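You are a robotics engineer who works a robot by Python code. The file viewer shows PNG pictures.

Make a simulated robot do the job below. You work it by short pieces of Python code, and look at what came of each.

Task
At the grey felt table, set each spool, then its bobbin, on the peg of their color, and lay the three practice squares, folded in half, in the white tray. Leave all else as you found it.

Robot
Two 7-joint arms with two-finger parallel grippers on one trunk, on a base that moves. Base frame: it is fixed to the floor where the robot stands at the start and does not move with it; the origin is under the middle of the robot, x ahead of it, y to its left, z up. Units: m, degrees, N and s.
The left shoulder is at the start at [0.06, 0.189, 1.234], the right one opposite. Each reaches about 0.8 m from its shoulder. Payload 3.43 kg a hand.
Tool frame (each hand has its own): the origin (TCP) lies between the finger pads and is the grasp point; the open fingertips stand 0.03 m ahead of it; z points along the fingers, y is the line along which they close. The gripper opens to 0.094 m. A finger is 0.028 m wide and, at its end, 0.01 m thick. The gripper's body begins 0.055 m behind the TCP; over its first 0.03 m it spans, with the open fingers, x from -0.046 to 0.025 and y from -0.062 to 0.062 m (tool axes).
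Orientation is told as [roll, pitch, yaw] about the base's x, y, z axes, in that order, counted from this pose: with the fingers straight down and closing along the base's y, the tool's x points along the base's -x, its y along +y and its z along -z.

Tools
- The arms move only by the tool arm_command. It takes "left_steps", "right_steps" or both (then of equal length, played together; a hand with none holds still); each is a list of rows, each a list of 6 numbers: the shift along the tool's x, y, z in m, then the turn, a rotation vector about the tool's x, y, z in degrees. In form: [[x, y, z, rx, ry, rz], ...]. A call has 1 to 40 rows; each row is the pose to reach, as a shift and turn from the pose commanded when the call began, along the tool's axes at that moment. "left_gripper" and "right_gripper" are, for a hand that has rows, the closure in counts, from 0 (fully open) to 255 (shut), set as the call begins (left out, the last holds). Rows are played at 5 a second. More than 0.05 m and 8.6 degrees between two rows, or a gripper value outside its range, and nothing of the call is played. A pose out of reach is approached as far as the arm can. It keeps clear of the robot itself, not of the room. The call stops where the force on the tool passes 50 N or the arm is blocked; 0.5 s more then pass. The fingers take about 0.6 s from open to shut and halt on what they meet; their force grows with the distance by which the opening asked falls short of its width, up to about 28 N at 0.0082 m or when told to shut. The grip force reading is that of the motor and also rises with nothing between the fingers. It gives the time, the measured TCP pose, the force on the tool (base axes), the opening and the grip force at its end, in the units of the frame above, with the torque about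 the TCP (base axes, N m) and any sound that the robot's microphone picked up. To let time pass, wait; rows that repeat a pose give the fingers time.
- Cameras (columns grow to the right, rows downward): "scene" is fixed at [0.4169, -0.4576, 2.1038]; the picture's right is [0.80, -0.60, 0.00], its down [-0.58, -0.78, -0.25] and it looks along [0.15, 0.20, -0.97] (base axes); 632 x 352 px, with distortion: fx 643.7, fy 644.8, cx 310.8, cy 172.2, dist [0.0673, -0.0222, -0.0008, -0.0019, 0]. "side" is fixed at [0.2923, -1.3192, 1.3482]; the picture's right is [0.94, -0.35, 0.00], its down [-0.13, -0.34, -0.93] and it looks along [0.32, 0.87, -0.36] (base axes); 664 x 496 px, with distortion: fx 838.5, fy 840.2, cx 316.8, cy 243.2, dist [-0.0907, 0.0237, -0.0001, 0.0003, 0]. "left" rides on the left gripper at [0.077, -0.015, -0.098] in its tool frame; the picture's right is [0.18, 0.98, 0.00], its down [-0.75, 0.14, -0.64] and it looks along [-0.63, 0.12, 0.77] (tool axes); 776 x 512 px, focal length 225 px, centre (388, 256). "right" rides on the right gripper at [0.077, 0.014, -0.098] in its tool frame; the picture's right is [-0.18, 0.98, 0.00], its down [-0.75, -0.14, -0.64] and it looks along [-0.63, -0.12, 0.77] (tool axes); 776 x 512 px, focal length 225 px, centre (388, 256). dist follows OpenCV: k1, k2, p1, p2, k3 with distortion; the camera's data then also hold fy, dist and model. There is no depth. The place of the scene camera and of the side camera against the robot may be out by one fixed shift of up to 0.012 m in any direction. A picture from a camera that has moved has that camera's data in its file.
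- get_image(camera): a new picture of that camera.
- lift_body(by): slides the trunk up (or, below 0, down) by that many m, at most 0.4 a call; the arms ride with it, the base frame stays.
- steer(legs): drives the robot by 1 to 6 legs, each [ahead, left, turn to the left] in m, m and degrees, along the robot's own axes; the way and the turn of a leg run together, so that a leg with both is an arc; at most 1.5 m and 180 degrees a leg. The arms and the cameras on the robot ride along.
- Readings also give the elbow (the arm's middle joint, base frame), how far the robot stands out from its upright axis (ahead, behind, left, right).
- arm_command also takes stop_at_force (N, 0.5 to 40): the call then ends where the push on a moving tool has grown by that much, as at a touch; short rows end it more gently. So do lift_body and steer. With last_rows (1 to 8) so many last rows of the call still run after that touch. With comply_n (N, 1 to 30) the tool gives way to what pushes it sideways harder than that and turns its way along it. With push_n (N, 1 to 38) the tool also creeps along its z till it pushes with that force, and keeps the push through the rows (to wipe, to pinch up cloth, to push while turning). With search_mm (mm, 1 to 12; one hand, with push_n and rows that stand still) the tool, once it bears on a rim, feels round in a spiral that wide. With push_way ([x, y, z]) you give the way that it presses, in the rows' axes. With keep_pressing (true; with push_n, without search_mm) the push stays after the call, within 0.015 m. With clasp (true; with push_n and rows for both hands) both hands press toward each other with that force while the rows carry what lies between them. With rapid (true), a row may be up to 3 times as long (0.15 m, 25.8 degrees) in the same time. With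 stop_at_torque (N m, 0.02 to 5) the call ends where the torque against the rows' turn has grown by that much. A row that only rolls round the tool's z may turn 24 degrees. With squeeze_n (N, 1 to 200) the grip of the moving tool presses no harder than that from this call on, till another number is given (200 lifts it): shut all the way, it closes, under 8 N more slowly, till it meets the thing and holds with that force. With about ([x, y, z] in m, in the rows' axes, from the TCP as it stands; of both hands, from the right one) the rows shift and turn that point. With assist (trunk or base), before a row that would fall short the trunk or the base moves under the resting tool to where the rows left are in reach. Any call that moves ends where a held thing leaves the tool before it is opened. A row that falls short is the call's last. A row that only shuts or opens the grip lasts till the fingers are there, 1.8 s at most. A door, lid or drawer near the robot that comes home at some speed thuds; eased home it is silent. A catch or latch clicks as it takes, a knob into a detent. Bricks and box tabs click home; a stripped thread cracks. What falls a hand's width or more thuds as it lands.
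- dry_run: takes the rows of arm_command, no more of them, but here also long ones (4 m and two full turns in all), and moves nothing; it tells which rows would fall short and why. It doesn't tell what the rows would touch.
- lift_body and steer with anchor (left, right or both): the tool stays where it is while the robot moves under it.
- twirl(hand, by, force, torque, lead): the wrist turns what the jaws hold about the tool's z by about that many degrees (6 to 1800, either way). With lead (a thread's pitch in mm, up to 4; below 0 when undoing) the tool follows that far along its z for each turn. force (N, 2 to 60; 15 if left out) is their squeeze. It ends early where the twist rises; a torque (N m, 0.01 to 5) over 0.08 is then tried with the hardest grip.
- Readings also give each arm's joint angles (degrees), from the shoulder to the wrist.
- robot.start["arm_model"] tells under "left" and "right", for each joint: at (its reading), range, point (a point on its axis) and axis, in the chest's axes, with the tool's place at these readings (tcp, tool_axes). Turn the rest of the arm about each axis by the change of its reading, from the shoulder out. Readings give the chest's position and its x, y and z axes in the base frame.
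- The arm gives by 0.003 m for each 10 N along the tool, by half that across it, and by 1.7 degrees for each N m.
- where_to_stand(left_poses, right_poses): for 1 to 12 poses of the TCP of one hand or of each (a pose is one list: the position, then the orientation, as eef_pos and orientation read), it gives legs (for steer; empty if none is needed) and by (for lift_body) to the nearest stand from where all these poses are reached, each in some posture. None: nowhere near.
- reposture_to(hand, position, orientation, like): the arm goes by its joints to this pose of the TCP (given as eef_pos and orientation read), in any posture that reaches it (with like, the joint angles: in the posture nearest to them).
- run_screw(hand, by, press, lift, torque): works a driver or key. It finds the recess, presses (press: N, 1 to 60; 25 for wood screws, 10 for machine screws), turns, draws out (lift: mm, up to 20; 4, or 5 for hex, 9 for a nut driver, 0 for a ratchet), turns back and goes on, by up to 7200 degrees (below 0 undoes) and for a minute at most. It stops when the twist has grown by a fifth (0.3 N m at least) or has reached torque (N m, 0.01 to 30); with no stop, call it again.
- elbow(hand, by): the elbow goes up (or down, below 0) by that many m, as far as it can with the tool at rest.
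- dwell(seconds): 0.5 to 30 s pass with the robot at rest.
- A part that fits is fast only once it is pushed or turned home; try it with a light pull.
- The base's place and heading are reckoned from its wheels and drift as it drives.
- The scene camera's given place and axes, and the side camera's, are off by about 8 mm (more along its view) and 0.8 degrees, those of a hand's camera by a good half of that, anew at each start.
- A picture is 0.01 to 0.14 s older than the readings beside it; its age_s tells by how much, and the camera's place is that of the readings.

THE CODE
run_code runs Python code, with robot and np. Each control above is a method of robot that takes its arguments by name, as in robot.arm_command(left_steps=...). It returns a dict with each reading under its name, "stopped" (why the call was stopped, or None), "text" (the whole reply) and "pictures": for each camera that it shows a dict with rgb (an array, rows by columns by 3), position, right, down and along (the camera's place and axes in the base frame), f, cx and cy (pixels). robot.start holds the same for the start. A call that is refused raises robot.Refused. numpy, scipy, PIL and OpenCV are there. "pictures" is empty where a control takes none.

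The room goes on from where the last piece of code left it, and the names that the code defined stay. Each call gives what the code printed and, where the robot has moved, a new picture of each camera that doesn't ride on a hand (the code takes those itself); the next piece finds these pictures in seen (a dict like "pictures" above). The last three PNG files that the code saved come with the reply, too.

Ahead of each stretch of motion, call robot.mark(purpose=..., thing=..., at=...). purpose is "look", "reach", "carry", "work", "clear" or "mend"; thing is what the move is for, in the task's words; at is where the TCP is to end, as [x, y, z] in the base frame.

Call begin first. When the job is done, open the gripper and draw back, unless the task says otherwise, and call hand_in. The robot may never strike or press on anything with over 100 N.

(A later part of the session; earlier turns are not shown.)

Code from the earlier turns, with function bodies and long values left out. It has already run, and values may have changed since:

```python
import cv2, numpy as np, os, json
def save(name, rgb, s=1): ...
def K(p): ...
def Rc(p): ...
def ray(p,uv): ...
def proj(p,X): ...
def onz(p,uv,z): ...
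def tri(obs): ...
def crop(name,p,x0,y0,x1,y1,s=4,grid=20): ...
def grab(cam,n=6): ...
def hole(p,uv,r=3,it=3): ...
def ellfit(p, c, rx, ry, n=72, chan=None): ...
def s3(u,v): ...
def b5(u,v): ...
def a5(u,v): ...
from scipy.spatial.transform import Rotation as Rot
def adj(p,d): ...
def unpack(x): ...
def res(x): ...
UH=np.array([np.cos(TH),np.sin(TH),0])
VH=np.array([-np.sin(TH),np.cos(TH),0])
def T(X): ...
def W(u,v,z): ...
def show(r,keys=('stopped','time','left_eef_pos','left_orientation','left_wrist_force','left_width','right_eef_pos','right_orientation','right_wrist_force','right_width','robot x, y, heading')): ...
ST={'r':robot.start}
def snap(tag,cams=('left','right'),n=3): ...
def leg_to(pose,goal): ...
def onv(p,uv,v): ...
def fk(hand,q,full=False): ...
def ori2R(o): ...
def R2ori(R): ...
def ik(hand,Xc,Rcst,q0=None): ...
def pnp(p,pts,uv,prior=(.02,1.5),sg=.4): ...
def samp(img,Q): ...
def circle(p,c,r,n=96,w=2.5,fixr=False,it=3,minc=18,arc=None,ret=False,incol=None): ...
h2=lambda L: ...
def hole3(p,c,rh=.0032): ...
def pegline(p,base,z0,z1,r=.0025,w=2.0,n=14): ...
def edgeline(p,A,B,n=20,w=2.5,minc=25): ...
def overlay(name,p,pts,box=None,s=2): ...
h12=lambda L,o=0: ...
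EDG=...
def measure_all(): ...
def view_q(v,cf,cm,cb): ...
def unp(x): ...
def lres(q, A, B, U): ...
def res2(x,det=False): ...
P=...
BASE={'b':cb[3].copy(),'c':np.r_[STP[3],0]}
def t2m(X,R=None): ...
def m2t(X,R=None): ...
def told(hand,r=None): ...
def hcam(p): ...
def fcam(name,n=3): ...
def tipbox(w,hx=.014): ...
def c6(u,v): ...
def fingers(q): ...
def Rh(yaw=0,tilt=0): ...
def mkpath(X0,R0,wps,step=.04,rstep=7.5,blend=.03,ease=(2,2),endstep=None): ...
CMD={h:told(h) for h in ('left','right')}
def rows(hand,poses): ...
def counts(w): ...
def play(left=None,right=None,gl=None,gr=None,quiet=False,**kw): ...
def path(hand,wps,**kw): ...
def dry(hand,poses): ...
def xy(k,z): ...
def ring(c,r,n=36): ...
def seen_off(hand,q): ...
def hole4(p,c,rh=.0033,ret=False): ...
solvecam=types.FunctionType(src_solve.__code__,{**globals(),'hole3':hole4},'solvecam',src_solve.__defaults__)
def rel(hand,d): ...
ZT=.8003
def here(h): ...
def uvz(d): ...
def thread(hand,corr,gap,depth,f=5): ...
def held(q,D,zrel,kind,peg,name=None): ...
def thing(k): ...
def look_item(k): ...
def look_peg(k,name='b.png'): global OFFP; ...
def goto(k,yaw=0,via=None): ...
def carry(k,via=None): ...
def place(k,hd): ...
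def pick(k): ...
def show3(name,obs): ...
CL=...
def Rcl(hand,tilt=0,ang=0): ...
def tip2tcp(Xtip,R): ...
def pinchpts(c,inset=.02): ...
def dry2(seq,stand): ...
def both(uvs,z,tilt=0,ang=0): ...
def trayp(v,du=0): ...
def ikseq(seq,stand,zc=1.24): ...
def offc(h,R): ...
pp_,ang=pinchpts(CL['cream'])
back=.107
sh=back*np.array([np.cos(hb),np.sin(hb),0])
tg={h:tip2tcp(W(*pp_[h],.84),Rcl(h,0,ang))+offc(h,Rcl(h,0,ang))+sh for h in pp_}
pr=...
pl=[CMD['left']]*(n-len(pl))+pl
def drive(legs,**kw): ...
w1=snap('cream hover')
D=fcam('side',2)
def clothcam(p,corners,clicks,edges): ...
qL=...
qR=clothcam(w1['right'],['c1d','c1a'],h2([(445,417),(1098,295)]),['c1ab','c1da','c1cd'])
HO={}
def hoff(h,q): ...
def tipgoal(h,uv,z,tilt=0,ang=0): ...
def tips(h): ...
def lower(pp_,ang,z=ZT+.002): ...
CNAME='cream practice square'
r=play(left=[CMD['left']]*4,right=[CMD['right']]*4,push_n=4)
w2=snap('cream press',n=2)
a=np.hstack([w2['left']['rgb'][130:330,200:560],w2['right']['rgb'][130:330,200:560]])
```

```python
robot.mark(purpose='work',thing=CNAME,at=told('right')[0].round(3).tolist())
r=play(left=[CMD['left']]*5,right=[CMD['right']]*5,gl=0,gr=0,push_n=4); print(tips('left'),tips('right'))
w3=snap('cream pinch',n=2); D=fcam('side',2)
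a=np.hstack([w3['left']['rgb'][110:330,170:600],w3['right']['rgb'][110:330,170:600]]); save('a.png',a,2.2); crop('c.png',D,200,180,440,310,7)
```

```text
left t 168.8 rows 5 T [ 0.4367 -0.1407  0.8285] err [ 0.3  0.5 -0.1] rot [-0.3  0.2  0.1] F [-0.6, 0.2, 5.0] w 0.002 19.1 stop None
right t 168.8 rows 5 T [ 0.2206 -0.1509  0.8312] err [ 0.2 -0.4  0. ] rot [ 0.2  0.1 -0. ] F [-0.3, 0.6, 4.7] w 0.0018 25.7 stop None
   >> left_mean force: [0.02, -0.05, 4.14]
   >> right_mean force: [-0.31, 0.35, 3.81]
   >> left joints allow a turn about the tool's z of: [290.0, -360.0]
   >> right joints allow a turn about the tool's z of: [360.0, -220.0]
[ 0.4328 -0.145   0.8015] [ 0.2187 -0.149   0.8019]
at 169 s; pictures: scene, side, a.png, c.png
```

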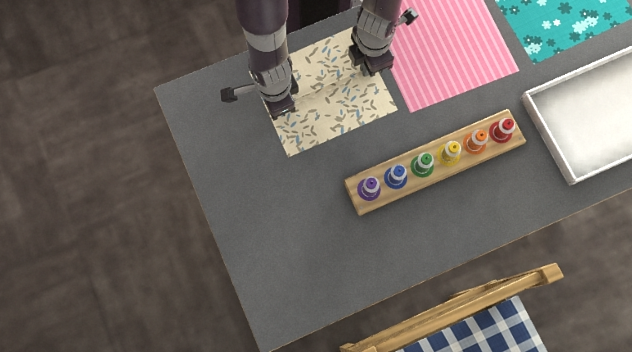

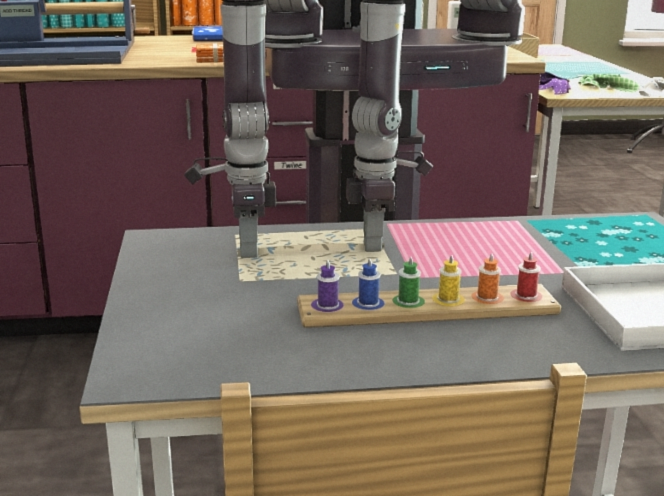

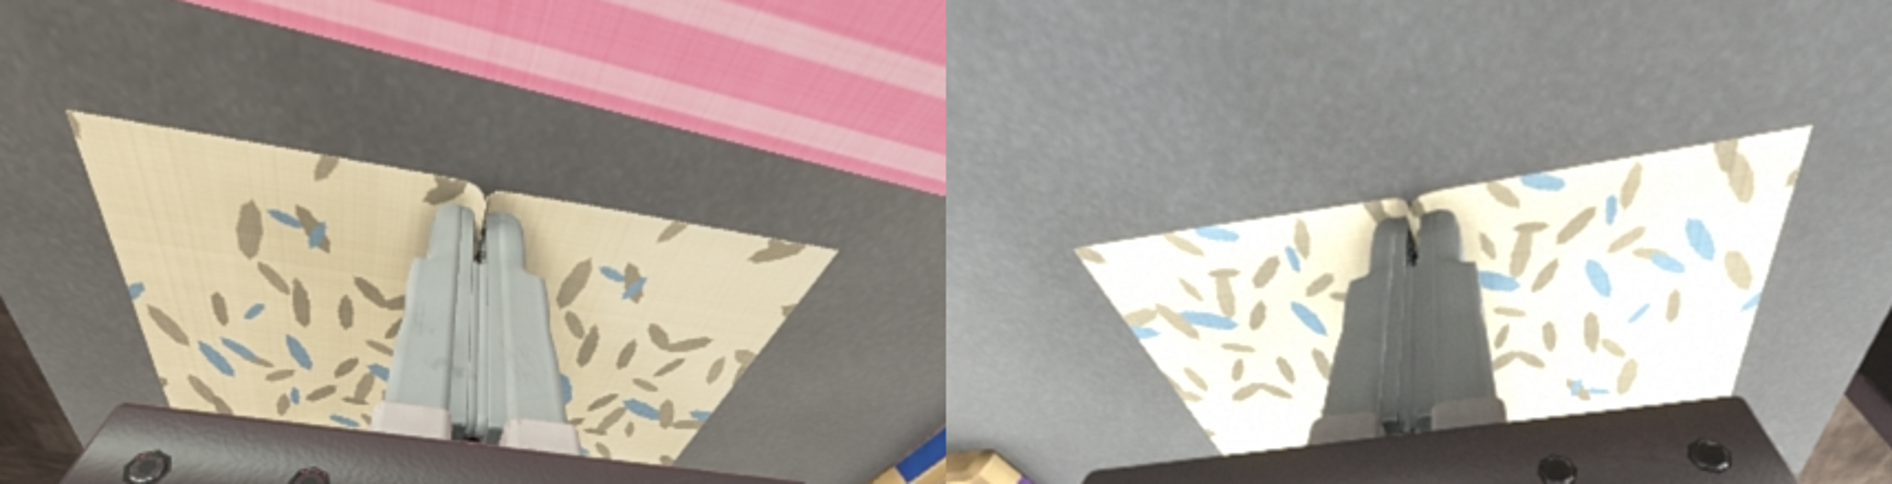

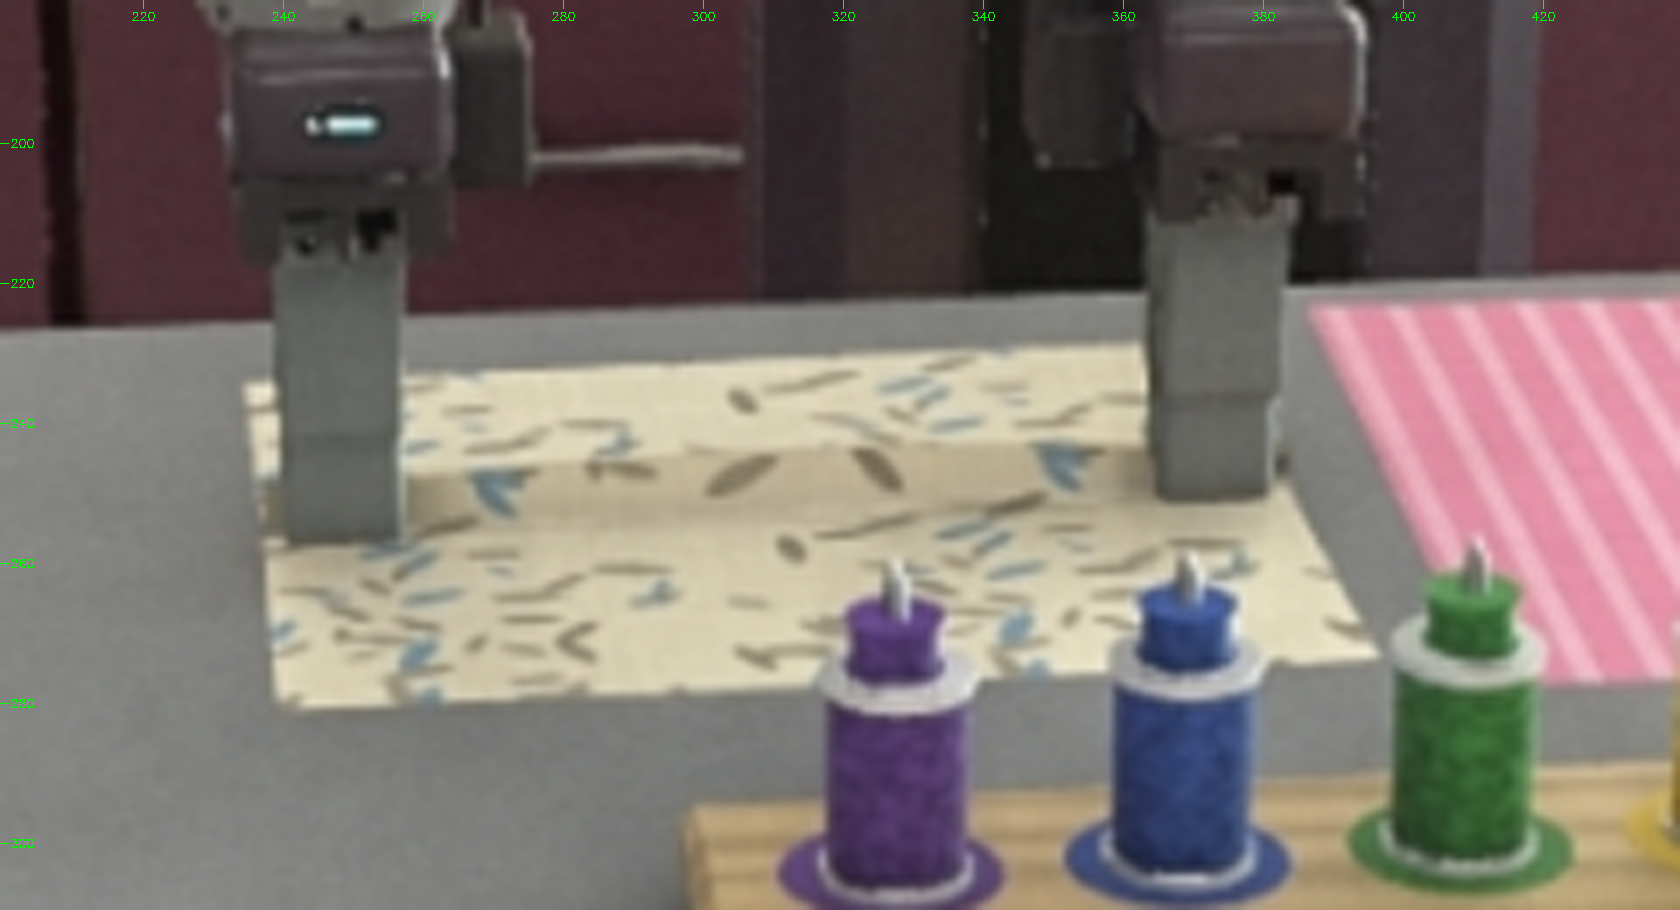

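```python
def hq(p):
    """hand camera placed by the last solved offset"""
    q=hcam(p); X,_=fingers(q); want=t2m(told(p['cam'],p['state'])[0])-HO[p['cam']]; return adj(q,np.r_[want-X,0,0,0])
cl_=T(onz(hq(w3['left']),np.array([(67,110),(839,250)])/2.2+[170,110]-.27,ZT)); cr_=T(onz(hq(w3['right']),np.array([(127,249),(866,125)])/2.2+[170,110]-.27,ZT))
print(cl_[:,1]-tips('left')[1],cr_[:,1]-tips('right')[1])
for h in CMD: CMD[h]=(told(h)[0]-[.0003,.0003,.0015],m2t(np.zeros(3),Rcl(h,0,ang))[1])
ps={}
for h in pp_:
    X,R=tipgoal(h,pp_[h],.945,0,ang); ps[h]=path(h,[(X,R)],step=.022)
robot.mark(purpose='work',thing=CNAME,at=ps['right'][-1][0].round(3).tolist())
r=play(left=ps['left'],right=ps['right']); print(tips('left'),tips('right'))
w4=snap('cream up',n=2); D=fcam('side',2)
a=np.hstack([w4['left']['rgb'][60:330,220:560],w4['right']['rgb'][60:330,220:560]]); save('a.png',a,2.7); crop('c.png',D,200,110,440,310,6)
```

```text
[ 0.106  -0.1067] [-0.105   0.1051]
left t 171.7 rows 9 T [ 0.4369 -0.1415  0.9716] err [ 0.3 -0.5  0.4] rot [-0.1  0.1 -0.1] F [-0.1, -0.1, 0.7] w 0.002 18.7 stop None
right t 171.7 rows 9 T [ 0.2214 -0.1508  0.9741] err [1.1 0.2 0.6] rot [ 0.2 -0.   0. ] F [0.6, -0.5, -0.1] w 0.0018 25.5 stop None
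   >> left joints allow a turn about the tool's z of: [130.0, -210.0]
   >> right joints allow a turn about the tool's z of: [360.0, -220.0]
[ 0.433  -0.1458  0.9446] [ 0.2194 -0.1489  0.9448]
at 172 s; pictures: scene, side, a.png, c.png
```

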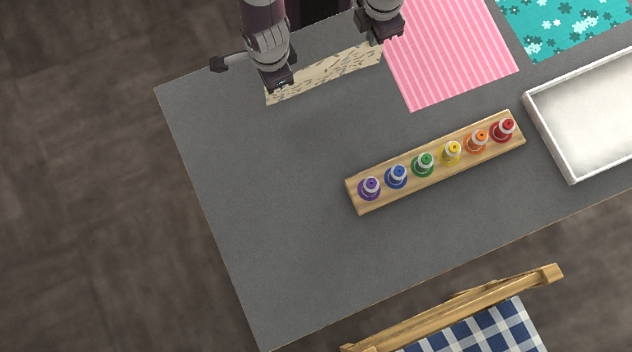

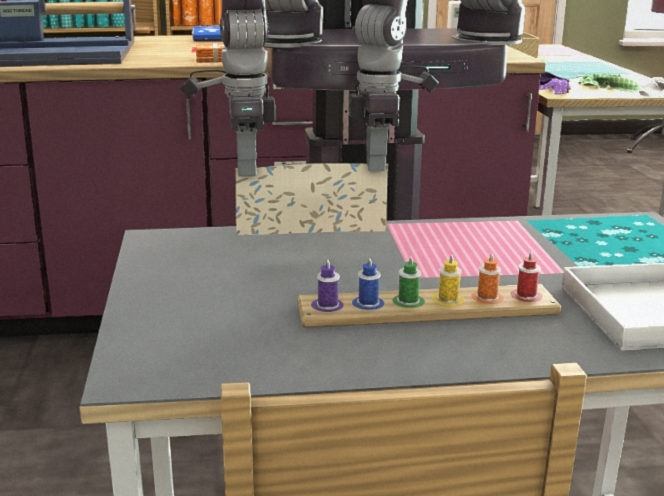

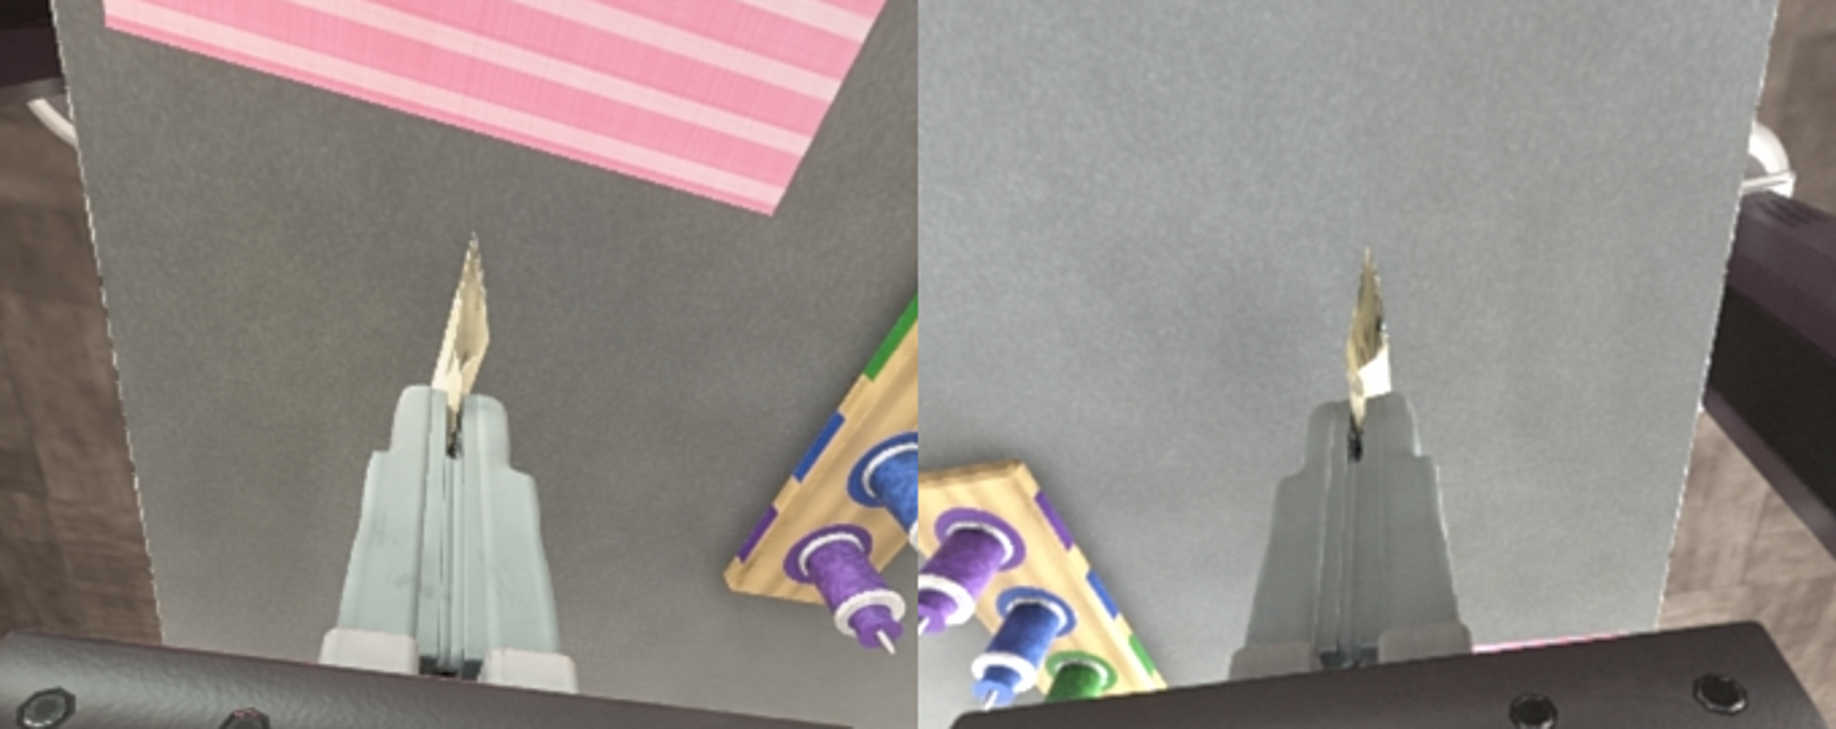

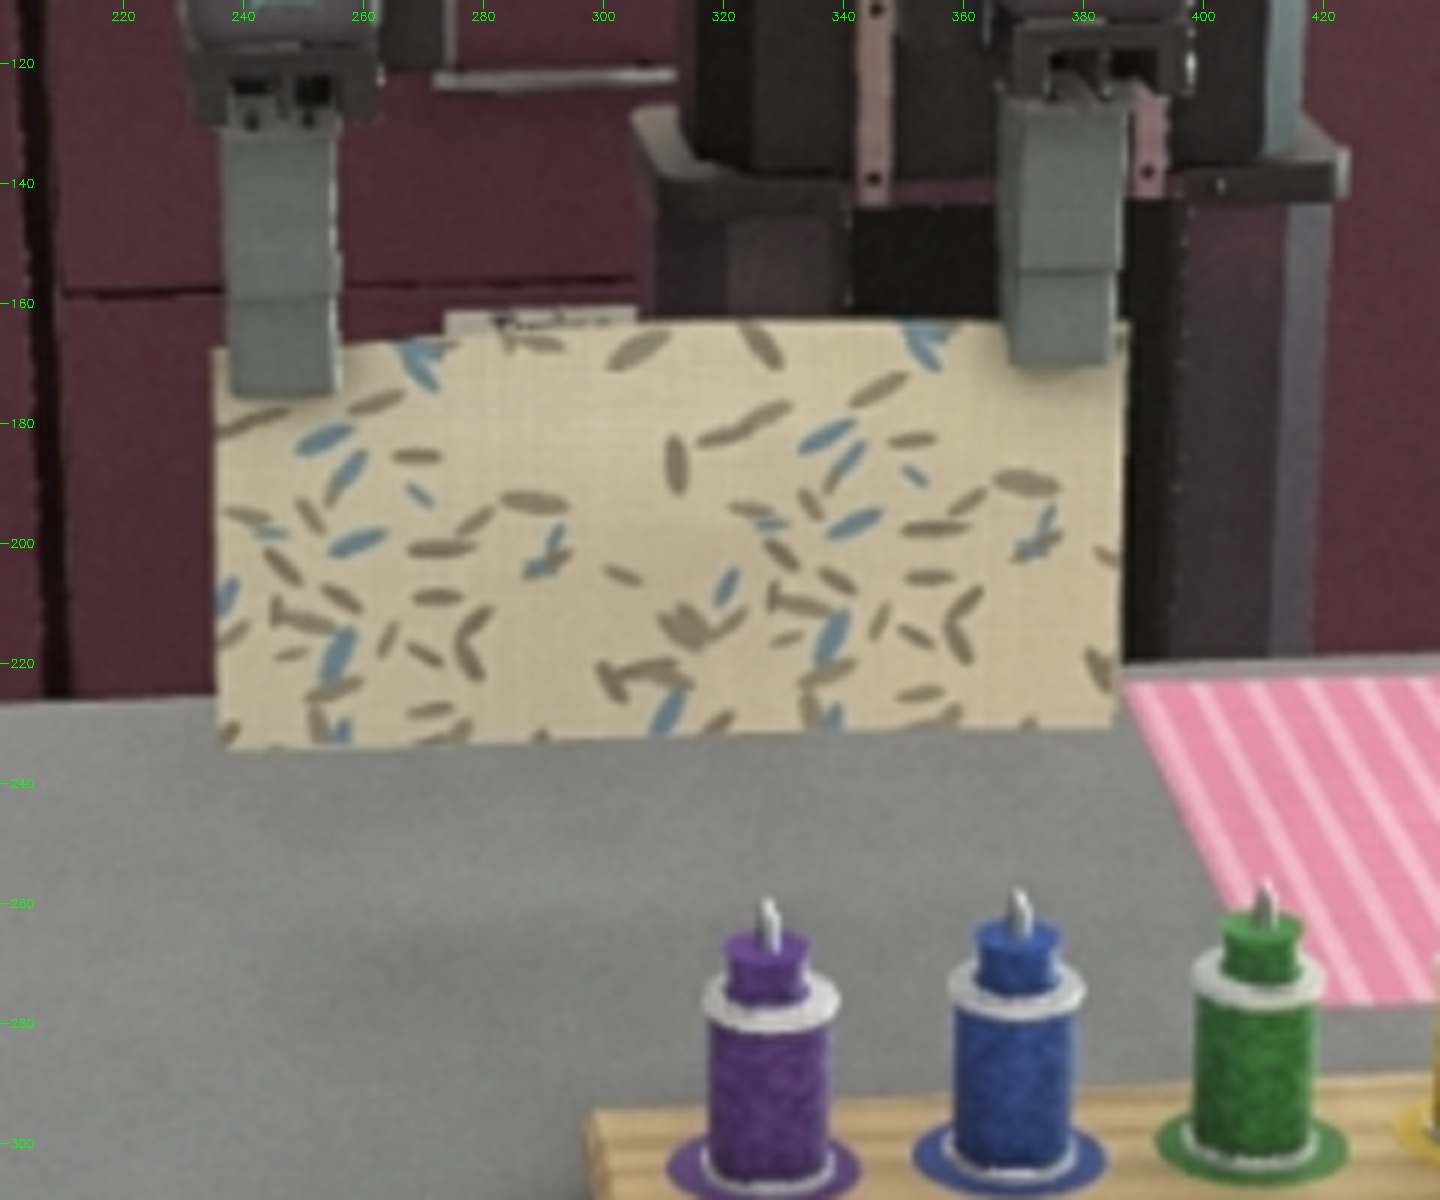

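```python
g=m2t(W(.678,.126,0)); pose=ST['r']['robot x, y, heading']
lg=leg_to(pose,[g[0],g[1],pose[2]]); print(lg)
robot.mark(purpose='carry',thing=CNAME,at=(told('right')[0]+.182*UH).round(3).tolist())
r=drive([lg])
for h in CMD: CMD[h]=(told(h)[0]-[.0003,.0003,.0005],told(h)[1])
print(tips('left'),tips('right'))
w5=snap('cream moved',n=2)
save('a.png',w5['left']['rgb'][:380],2); save('b.png',w5['right']['rgb'][:380],2)
```

```text
[0.008600476653596253, 0.18173151245686284, 0.0]
left err [-2.3  0.7  0.6]
right err [-2.2  1.1  1. ]
t 174.0 stand [0.6839 0.1257 0.0004] -102.37603785617061 None chest axes: [[-0.2264, -0.974, -0.0009], [0.974, -0.2264, -0.0003], [0.0001, -0.0009, 1.0]]
[ 0.6183 -0.1511  0.945 ] [ 0.4042 -0.155   0.9454]
at 174 s; pictures: scene, side, a.png, b.png
```

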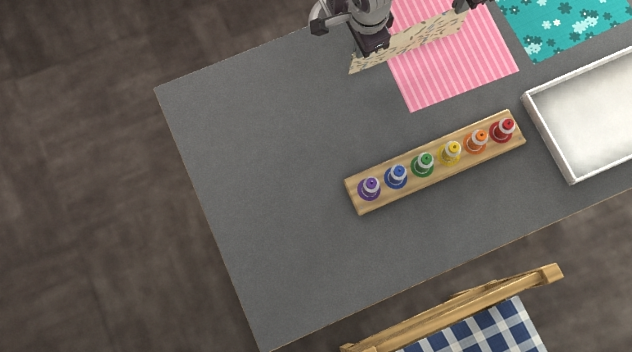

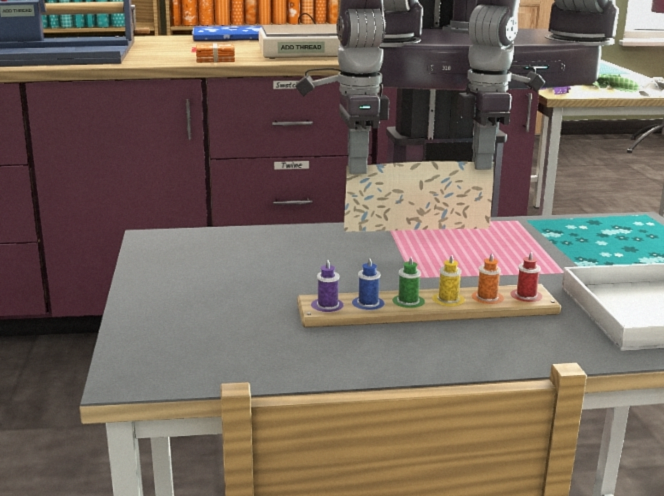

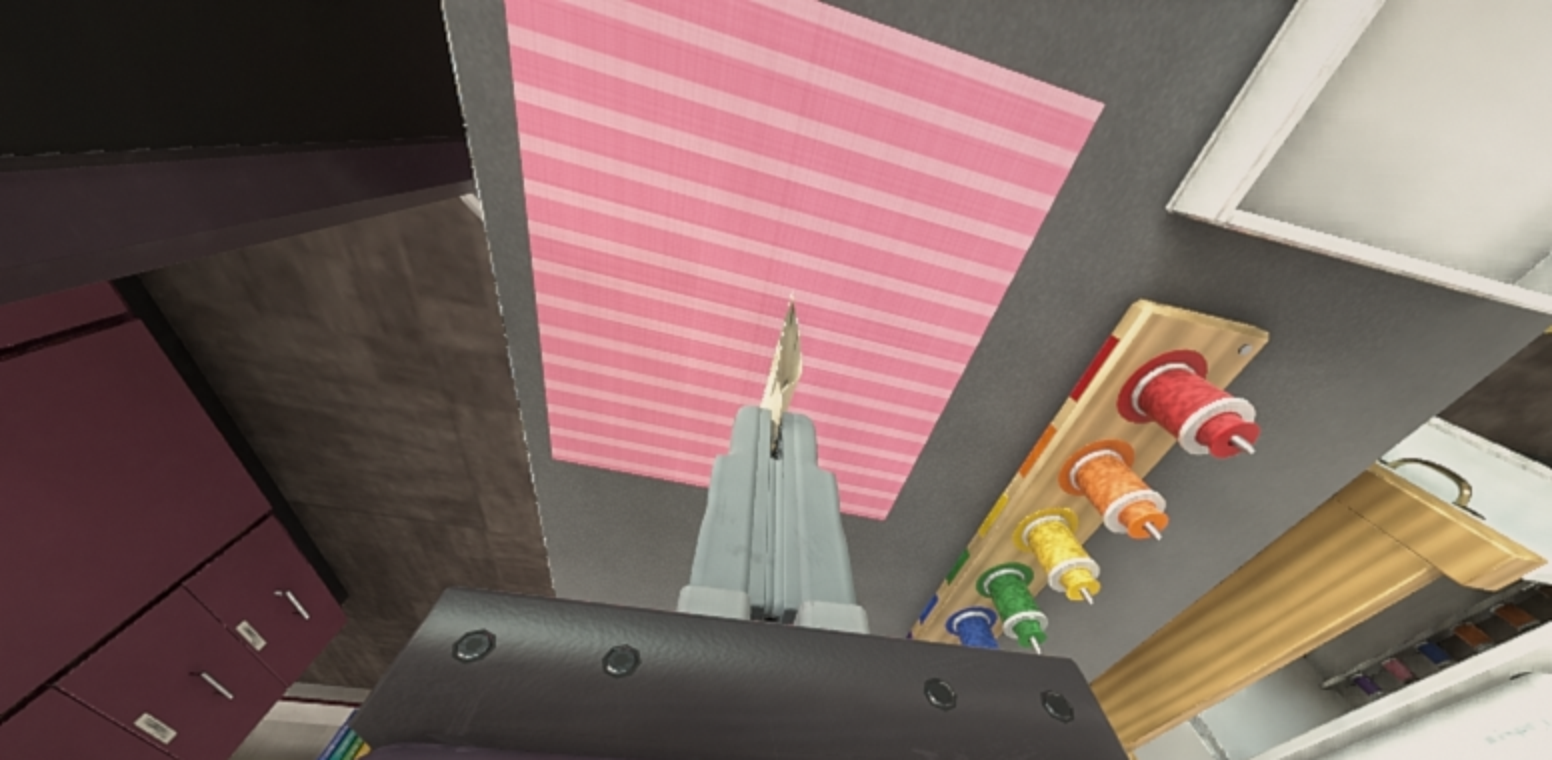

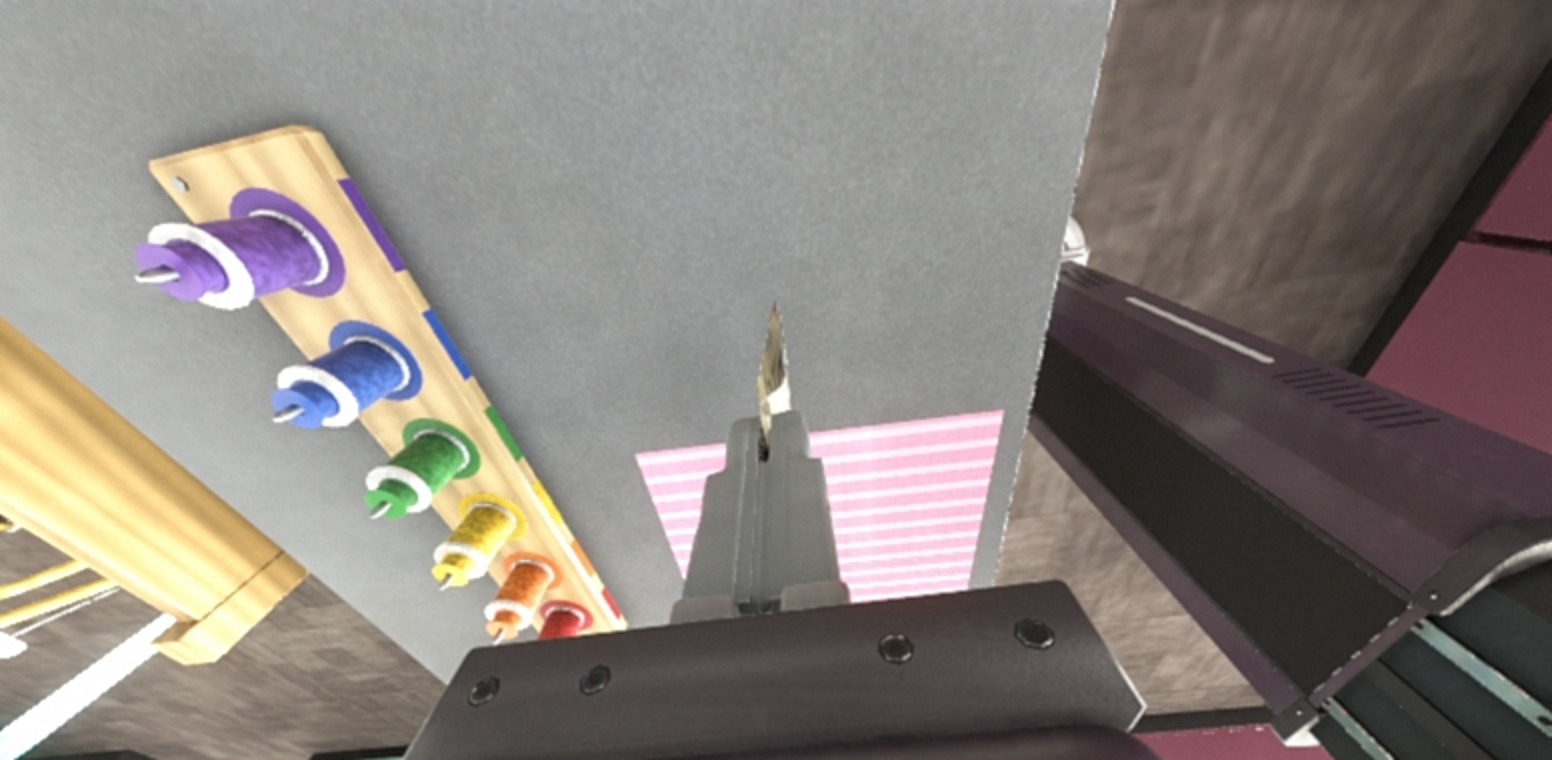

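```python
qL=clothcam(w5['left'],['c2c','c2d','c2a'],h2([(1104,104),(886,520),(552,458)]),['c2ab','c2bc','c2cd','c2da'])
qR=clothcam(w5['right'],['c2d','c2a'],h2([(635,454),(1003,409)]),['c2ab','c2da','c2cd'])
qR=solvecam(w5['right'],discs='pbgy',edges=['c2ab','c2da','c2cd'],q0=qR,prior=(.01,.2))
hoff('left',qL); hoff('right',qR); print(HO,tips('left'),tips('right'))
def pairpath(wps,step=.035,ease=(2,2),sep=None):
    """wps: (u,v,z,tilt,ang,blend) of the point midway between the tips"""
    tl,tr=tips('left'),tips('right'); m0=(tl+tr)/2; d=tl-tr; s0=np.linalg.norm(d[:2]); a0=np.degrees(np.arctan2(d[1],d[0]))
    Rr=t2m(*CMD['right'])[1]; t0=np.degrees(np.arcsin(-Rr[:,2]@VH))
    enc=lambda t,a: Rot.from_euler('xz',[t,a],degrees=True).as_matrix()
    ps=mkpath(m0,enc(t0,a0),[(np.array(w[:3]),enc(w[3],w[4]),w[5]) for w in wps],step=step,rstep=5,ease=ease)
    out={'left':[],'right':[]}; s1=s0 if sep is None else sep
    e0={h:CMD[h][0]-m2t(tipgoal(h,t_[:2],t_[2],t0,a0)[0]) for h,t_ in (('left',tl),('right',tr))}
    for i,(m,E) in enumerate(ps):
        t,_,a=Rot.from_matrix(E).as_euler('xyz',degrees=True); e=np.array([np.cos(np.radians(a)),np.sin(np.radians(a))]); f=min(1,(i+1)/4); s_=s0+(s1-s0)*f
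        for h,sg in (('left',1),('right',-1)):
            X,R=m2t(*tipgoal(h,m[:2]+sg*e*s_/2,m[2],t,a)); out[h].append((X+e0[h]*(1-f),R))
    return out
def dryp(ps): return robot.dry_run(left_steps=rows('left',ps['left']),right_steps=rows('right',ps['right']))['text']
UC=.870
ps=pairpath([(UC,-.22,.968,0,0,.12),(UC,-.50,.966,16,0,.05),(UC,-.516,.928,18,0,0)],sep=.213)
d=dryp(ps); print(len(ps['left']),d)
for A,_ in ps['right']: print(T(t2m(A)).round(3),end=' ')
if d.startswith('every'):
    robot.mark(purpose='carry',thing=CNAME,at=ps['right'][-1][0].round(3).tolist())
    r=play(left=ps['left'],right=ps['right']); print(tips('left'),tips('right'))
    w6=snap('cream tray',n=2)
    save('a.png',w6['left']['rgb'][:380],2); save('b.png',w6['right']['rgb'][:380],2)
```

```text
left dpos(u,v,z) mm [-4.4 -6.2 -1.8] drot [-0.05  0.03 -0.21] ['c2ab', 'c2bc', 'c2cd', 'c2da'] rms [0.1, 0.7, 0.2, 0.2]
  corners [[-0.3, 0.7], [-0.8, -0.1], [0.1, -0.6]]
  tips [ 0.6143 -0.1518  0.9437] [  0.1937  -0.2565 167.3453]
right dpos(u,v,z) mm [-4.3  2.1 -0.4] drot [ 0.08  0.04 -0.13] ['c2ab', 'c2da', 'c2cd'] rms [0.2, 0.2, 0.2]
  corners [[-0.6, -0.3], [0.3, 0.7]]
  tips [ 0.4019 -0.1561  0.9443] [  0.2261   0.29   -12.4189]
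right dpos(u,v,z) mm [-4.1  4.5  0.5] drot [-0.11  0.21 -0.33] ['Dp0.8', 'Db0.8', 'Dg0.8', 'Dy0.8', 'c2ab', 'c2da', 'c2cd'] rms [0.4, 0.3, 0.2, 0.6, 0.4, 0.3, 0.4]
{'left': array([ 0.0088,  0.003 , -0.0016]), 'right': array([ 0.0036, -0.0034, -0.0003])} [ 0.6144 -0.1518  0.9437] [ 0.4018 -0.1544  0.945 ]
20 every row is in reach
[ 0.419 -0.16   0.974] [ 0.449 -0.165  0.976] [ 0.483 -0.171  0.978] [ 0.517 -0.177  0.981] [ 0.551 -0.184  0.983] [ 0.585 -0.19   0.985] [ 0.619 -0.196  0.987] [ 0.654 -0.202  0.989] [ 0.687 -0.212  0.992] [ 0.717 -0.228  0.994] [ 0.742 -0.252  0.995] [ 0.758 -0.282  0.996] [ 0.766 -0.315  0.996] [ 0.768 -0.348  0.996] [ 0.768 -0.382  0.995] [ 0.768 -0.416  0.995] [ 0.768 -0.449  0.994] [ 0.768 -0.482  0.987] [ 0.768 -0.504  0.967] [ 0.768 -0.51   0.955] left t 179.0 rows 20 T [ 0.9829 -0.5021  0.9546] err [-1.2  0.3  0.4] rot [ 0.3 -0.  -0.3] F [-0.9, -0.3, -0.2] w 0.0018 18.7 stop None
right t 179.0 rows 20 T [ 0.7686 -0.5105  0.956 ] err [ 0.8 -1.2  0.5] rot [-0.1 -0.  -0.2] F [1.3, -0.2, 0.0] w 0.0018 25.5 stop None
   >> left joints allow a turn about the tool's z of: [60.0, -280.0]
   >> right joints allow a turn about the tool's z of: [220.0, -110.0]
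[ 0.975  -0.5163  0.9276] [ 0.7643 -0.5174  0.9278]
at 180 s; pictures: scene, side, a.png, b.png
```

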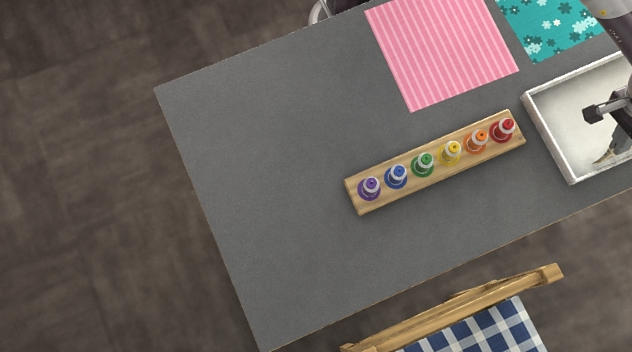

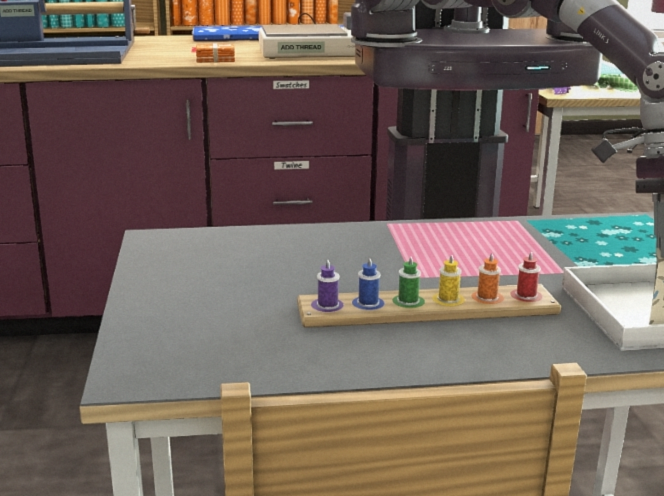

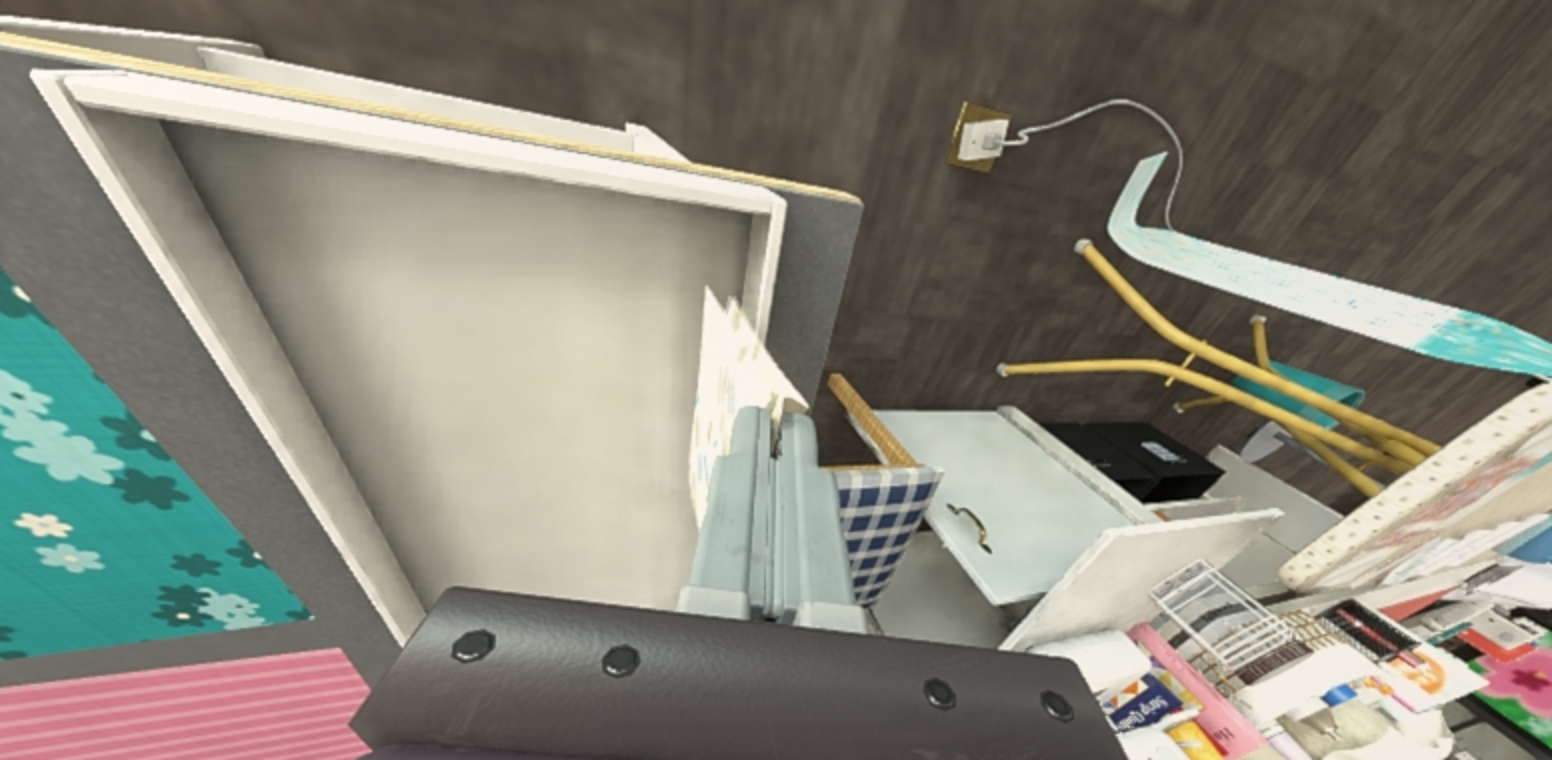

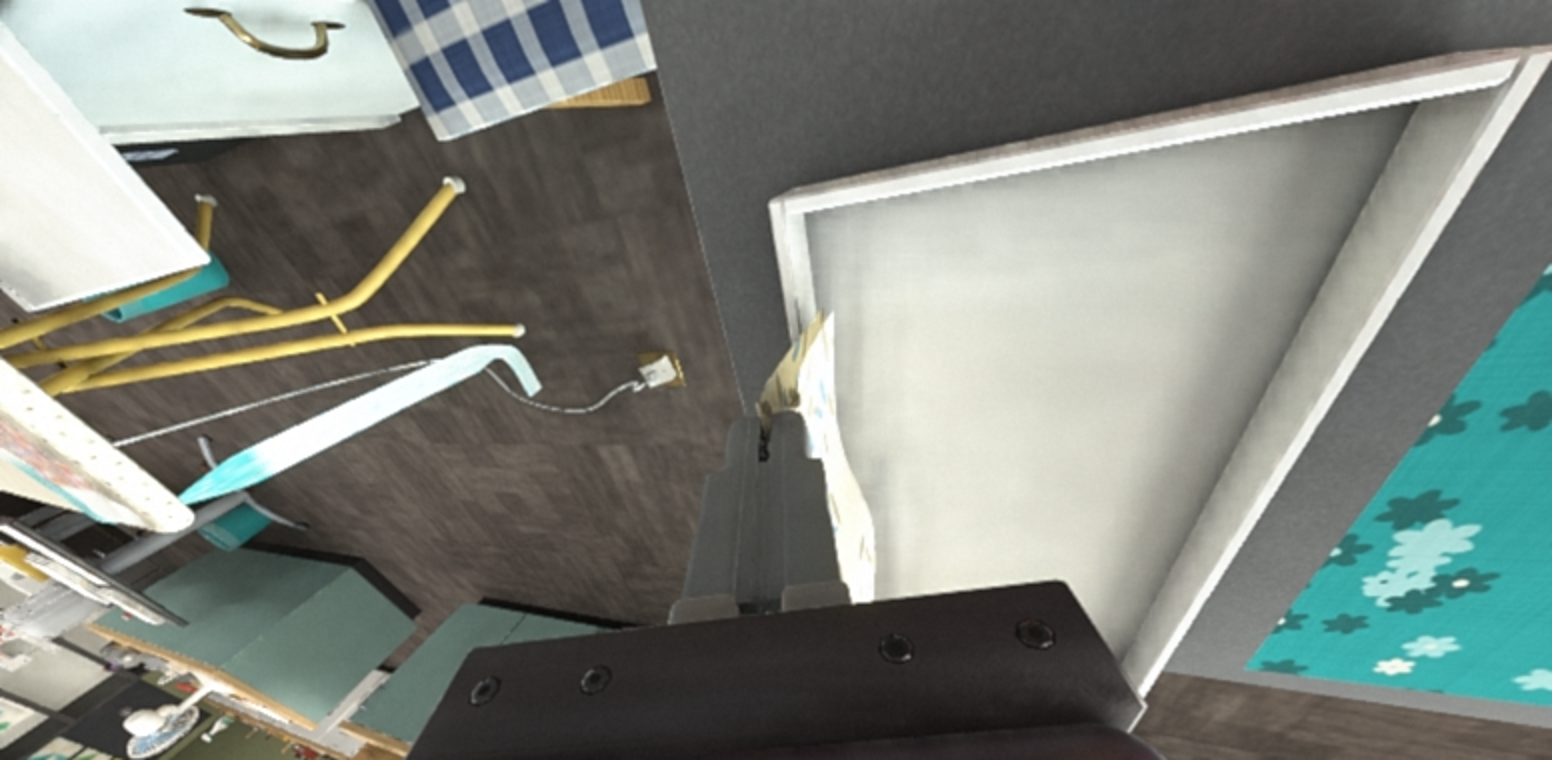

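```python
def trayw(zf=.805):
    L=[]
    def rect(u0,u1,v0,v1,z):
        c=[(u0,v0),(u1,v0),(u1,v1),(u0,v1)]
        return np.vstack([np.linspace(W(*c[i],z),W(*c[(i+1)%4],z),25) for i in range(4)])
    return rect(.700,1.035,-.333,-.540,.835),rect(.706,1.029,-.339,-.534,zf)
def projf(q,X):
    X=X[(X-q['position'])@q['along']>.03]; return proj(q,X)
for h,nm in (('left','a.png'),('right','b.png')):
    q=hq(w6[h]); a,b=trayw(); tl_=np.vstack([np.linspace(P['c3'+i],P['c3'+j],15) for i,j in('ab','bc','cd','da')])
    overlay(nm,q,[projf(q,a),projf(q,b),projf(q,tl_)],(0,0,776,380),2)
a=np.hstack([w6['left']['rgb'][120:300,320:440],w6['right']['rgb'][120:300,340:460]]); save('c.png',a,6)
```

```text
at 180 s; pictures: a.png, b.png, c.png
```

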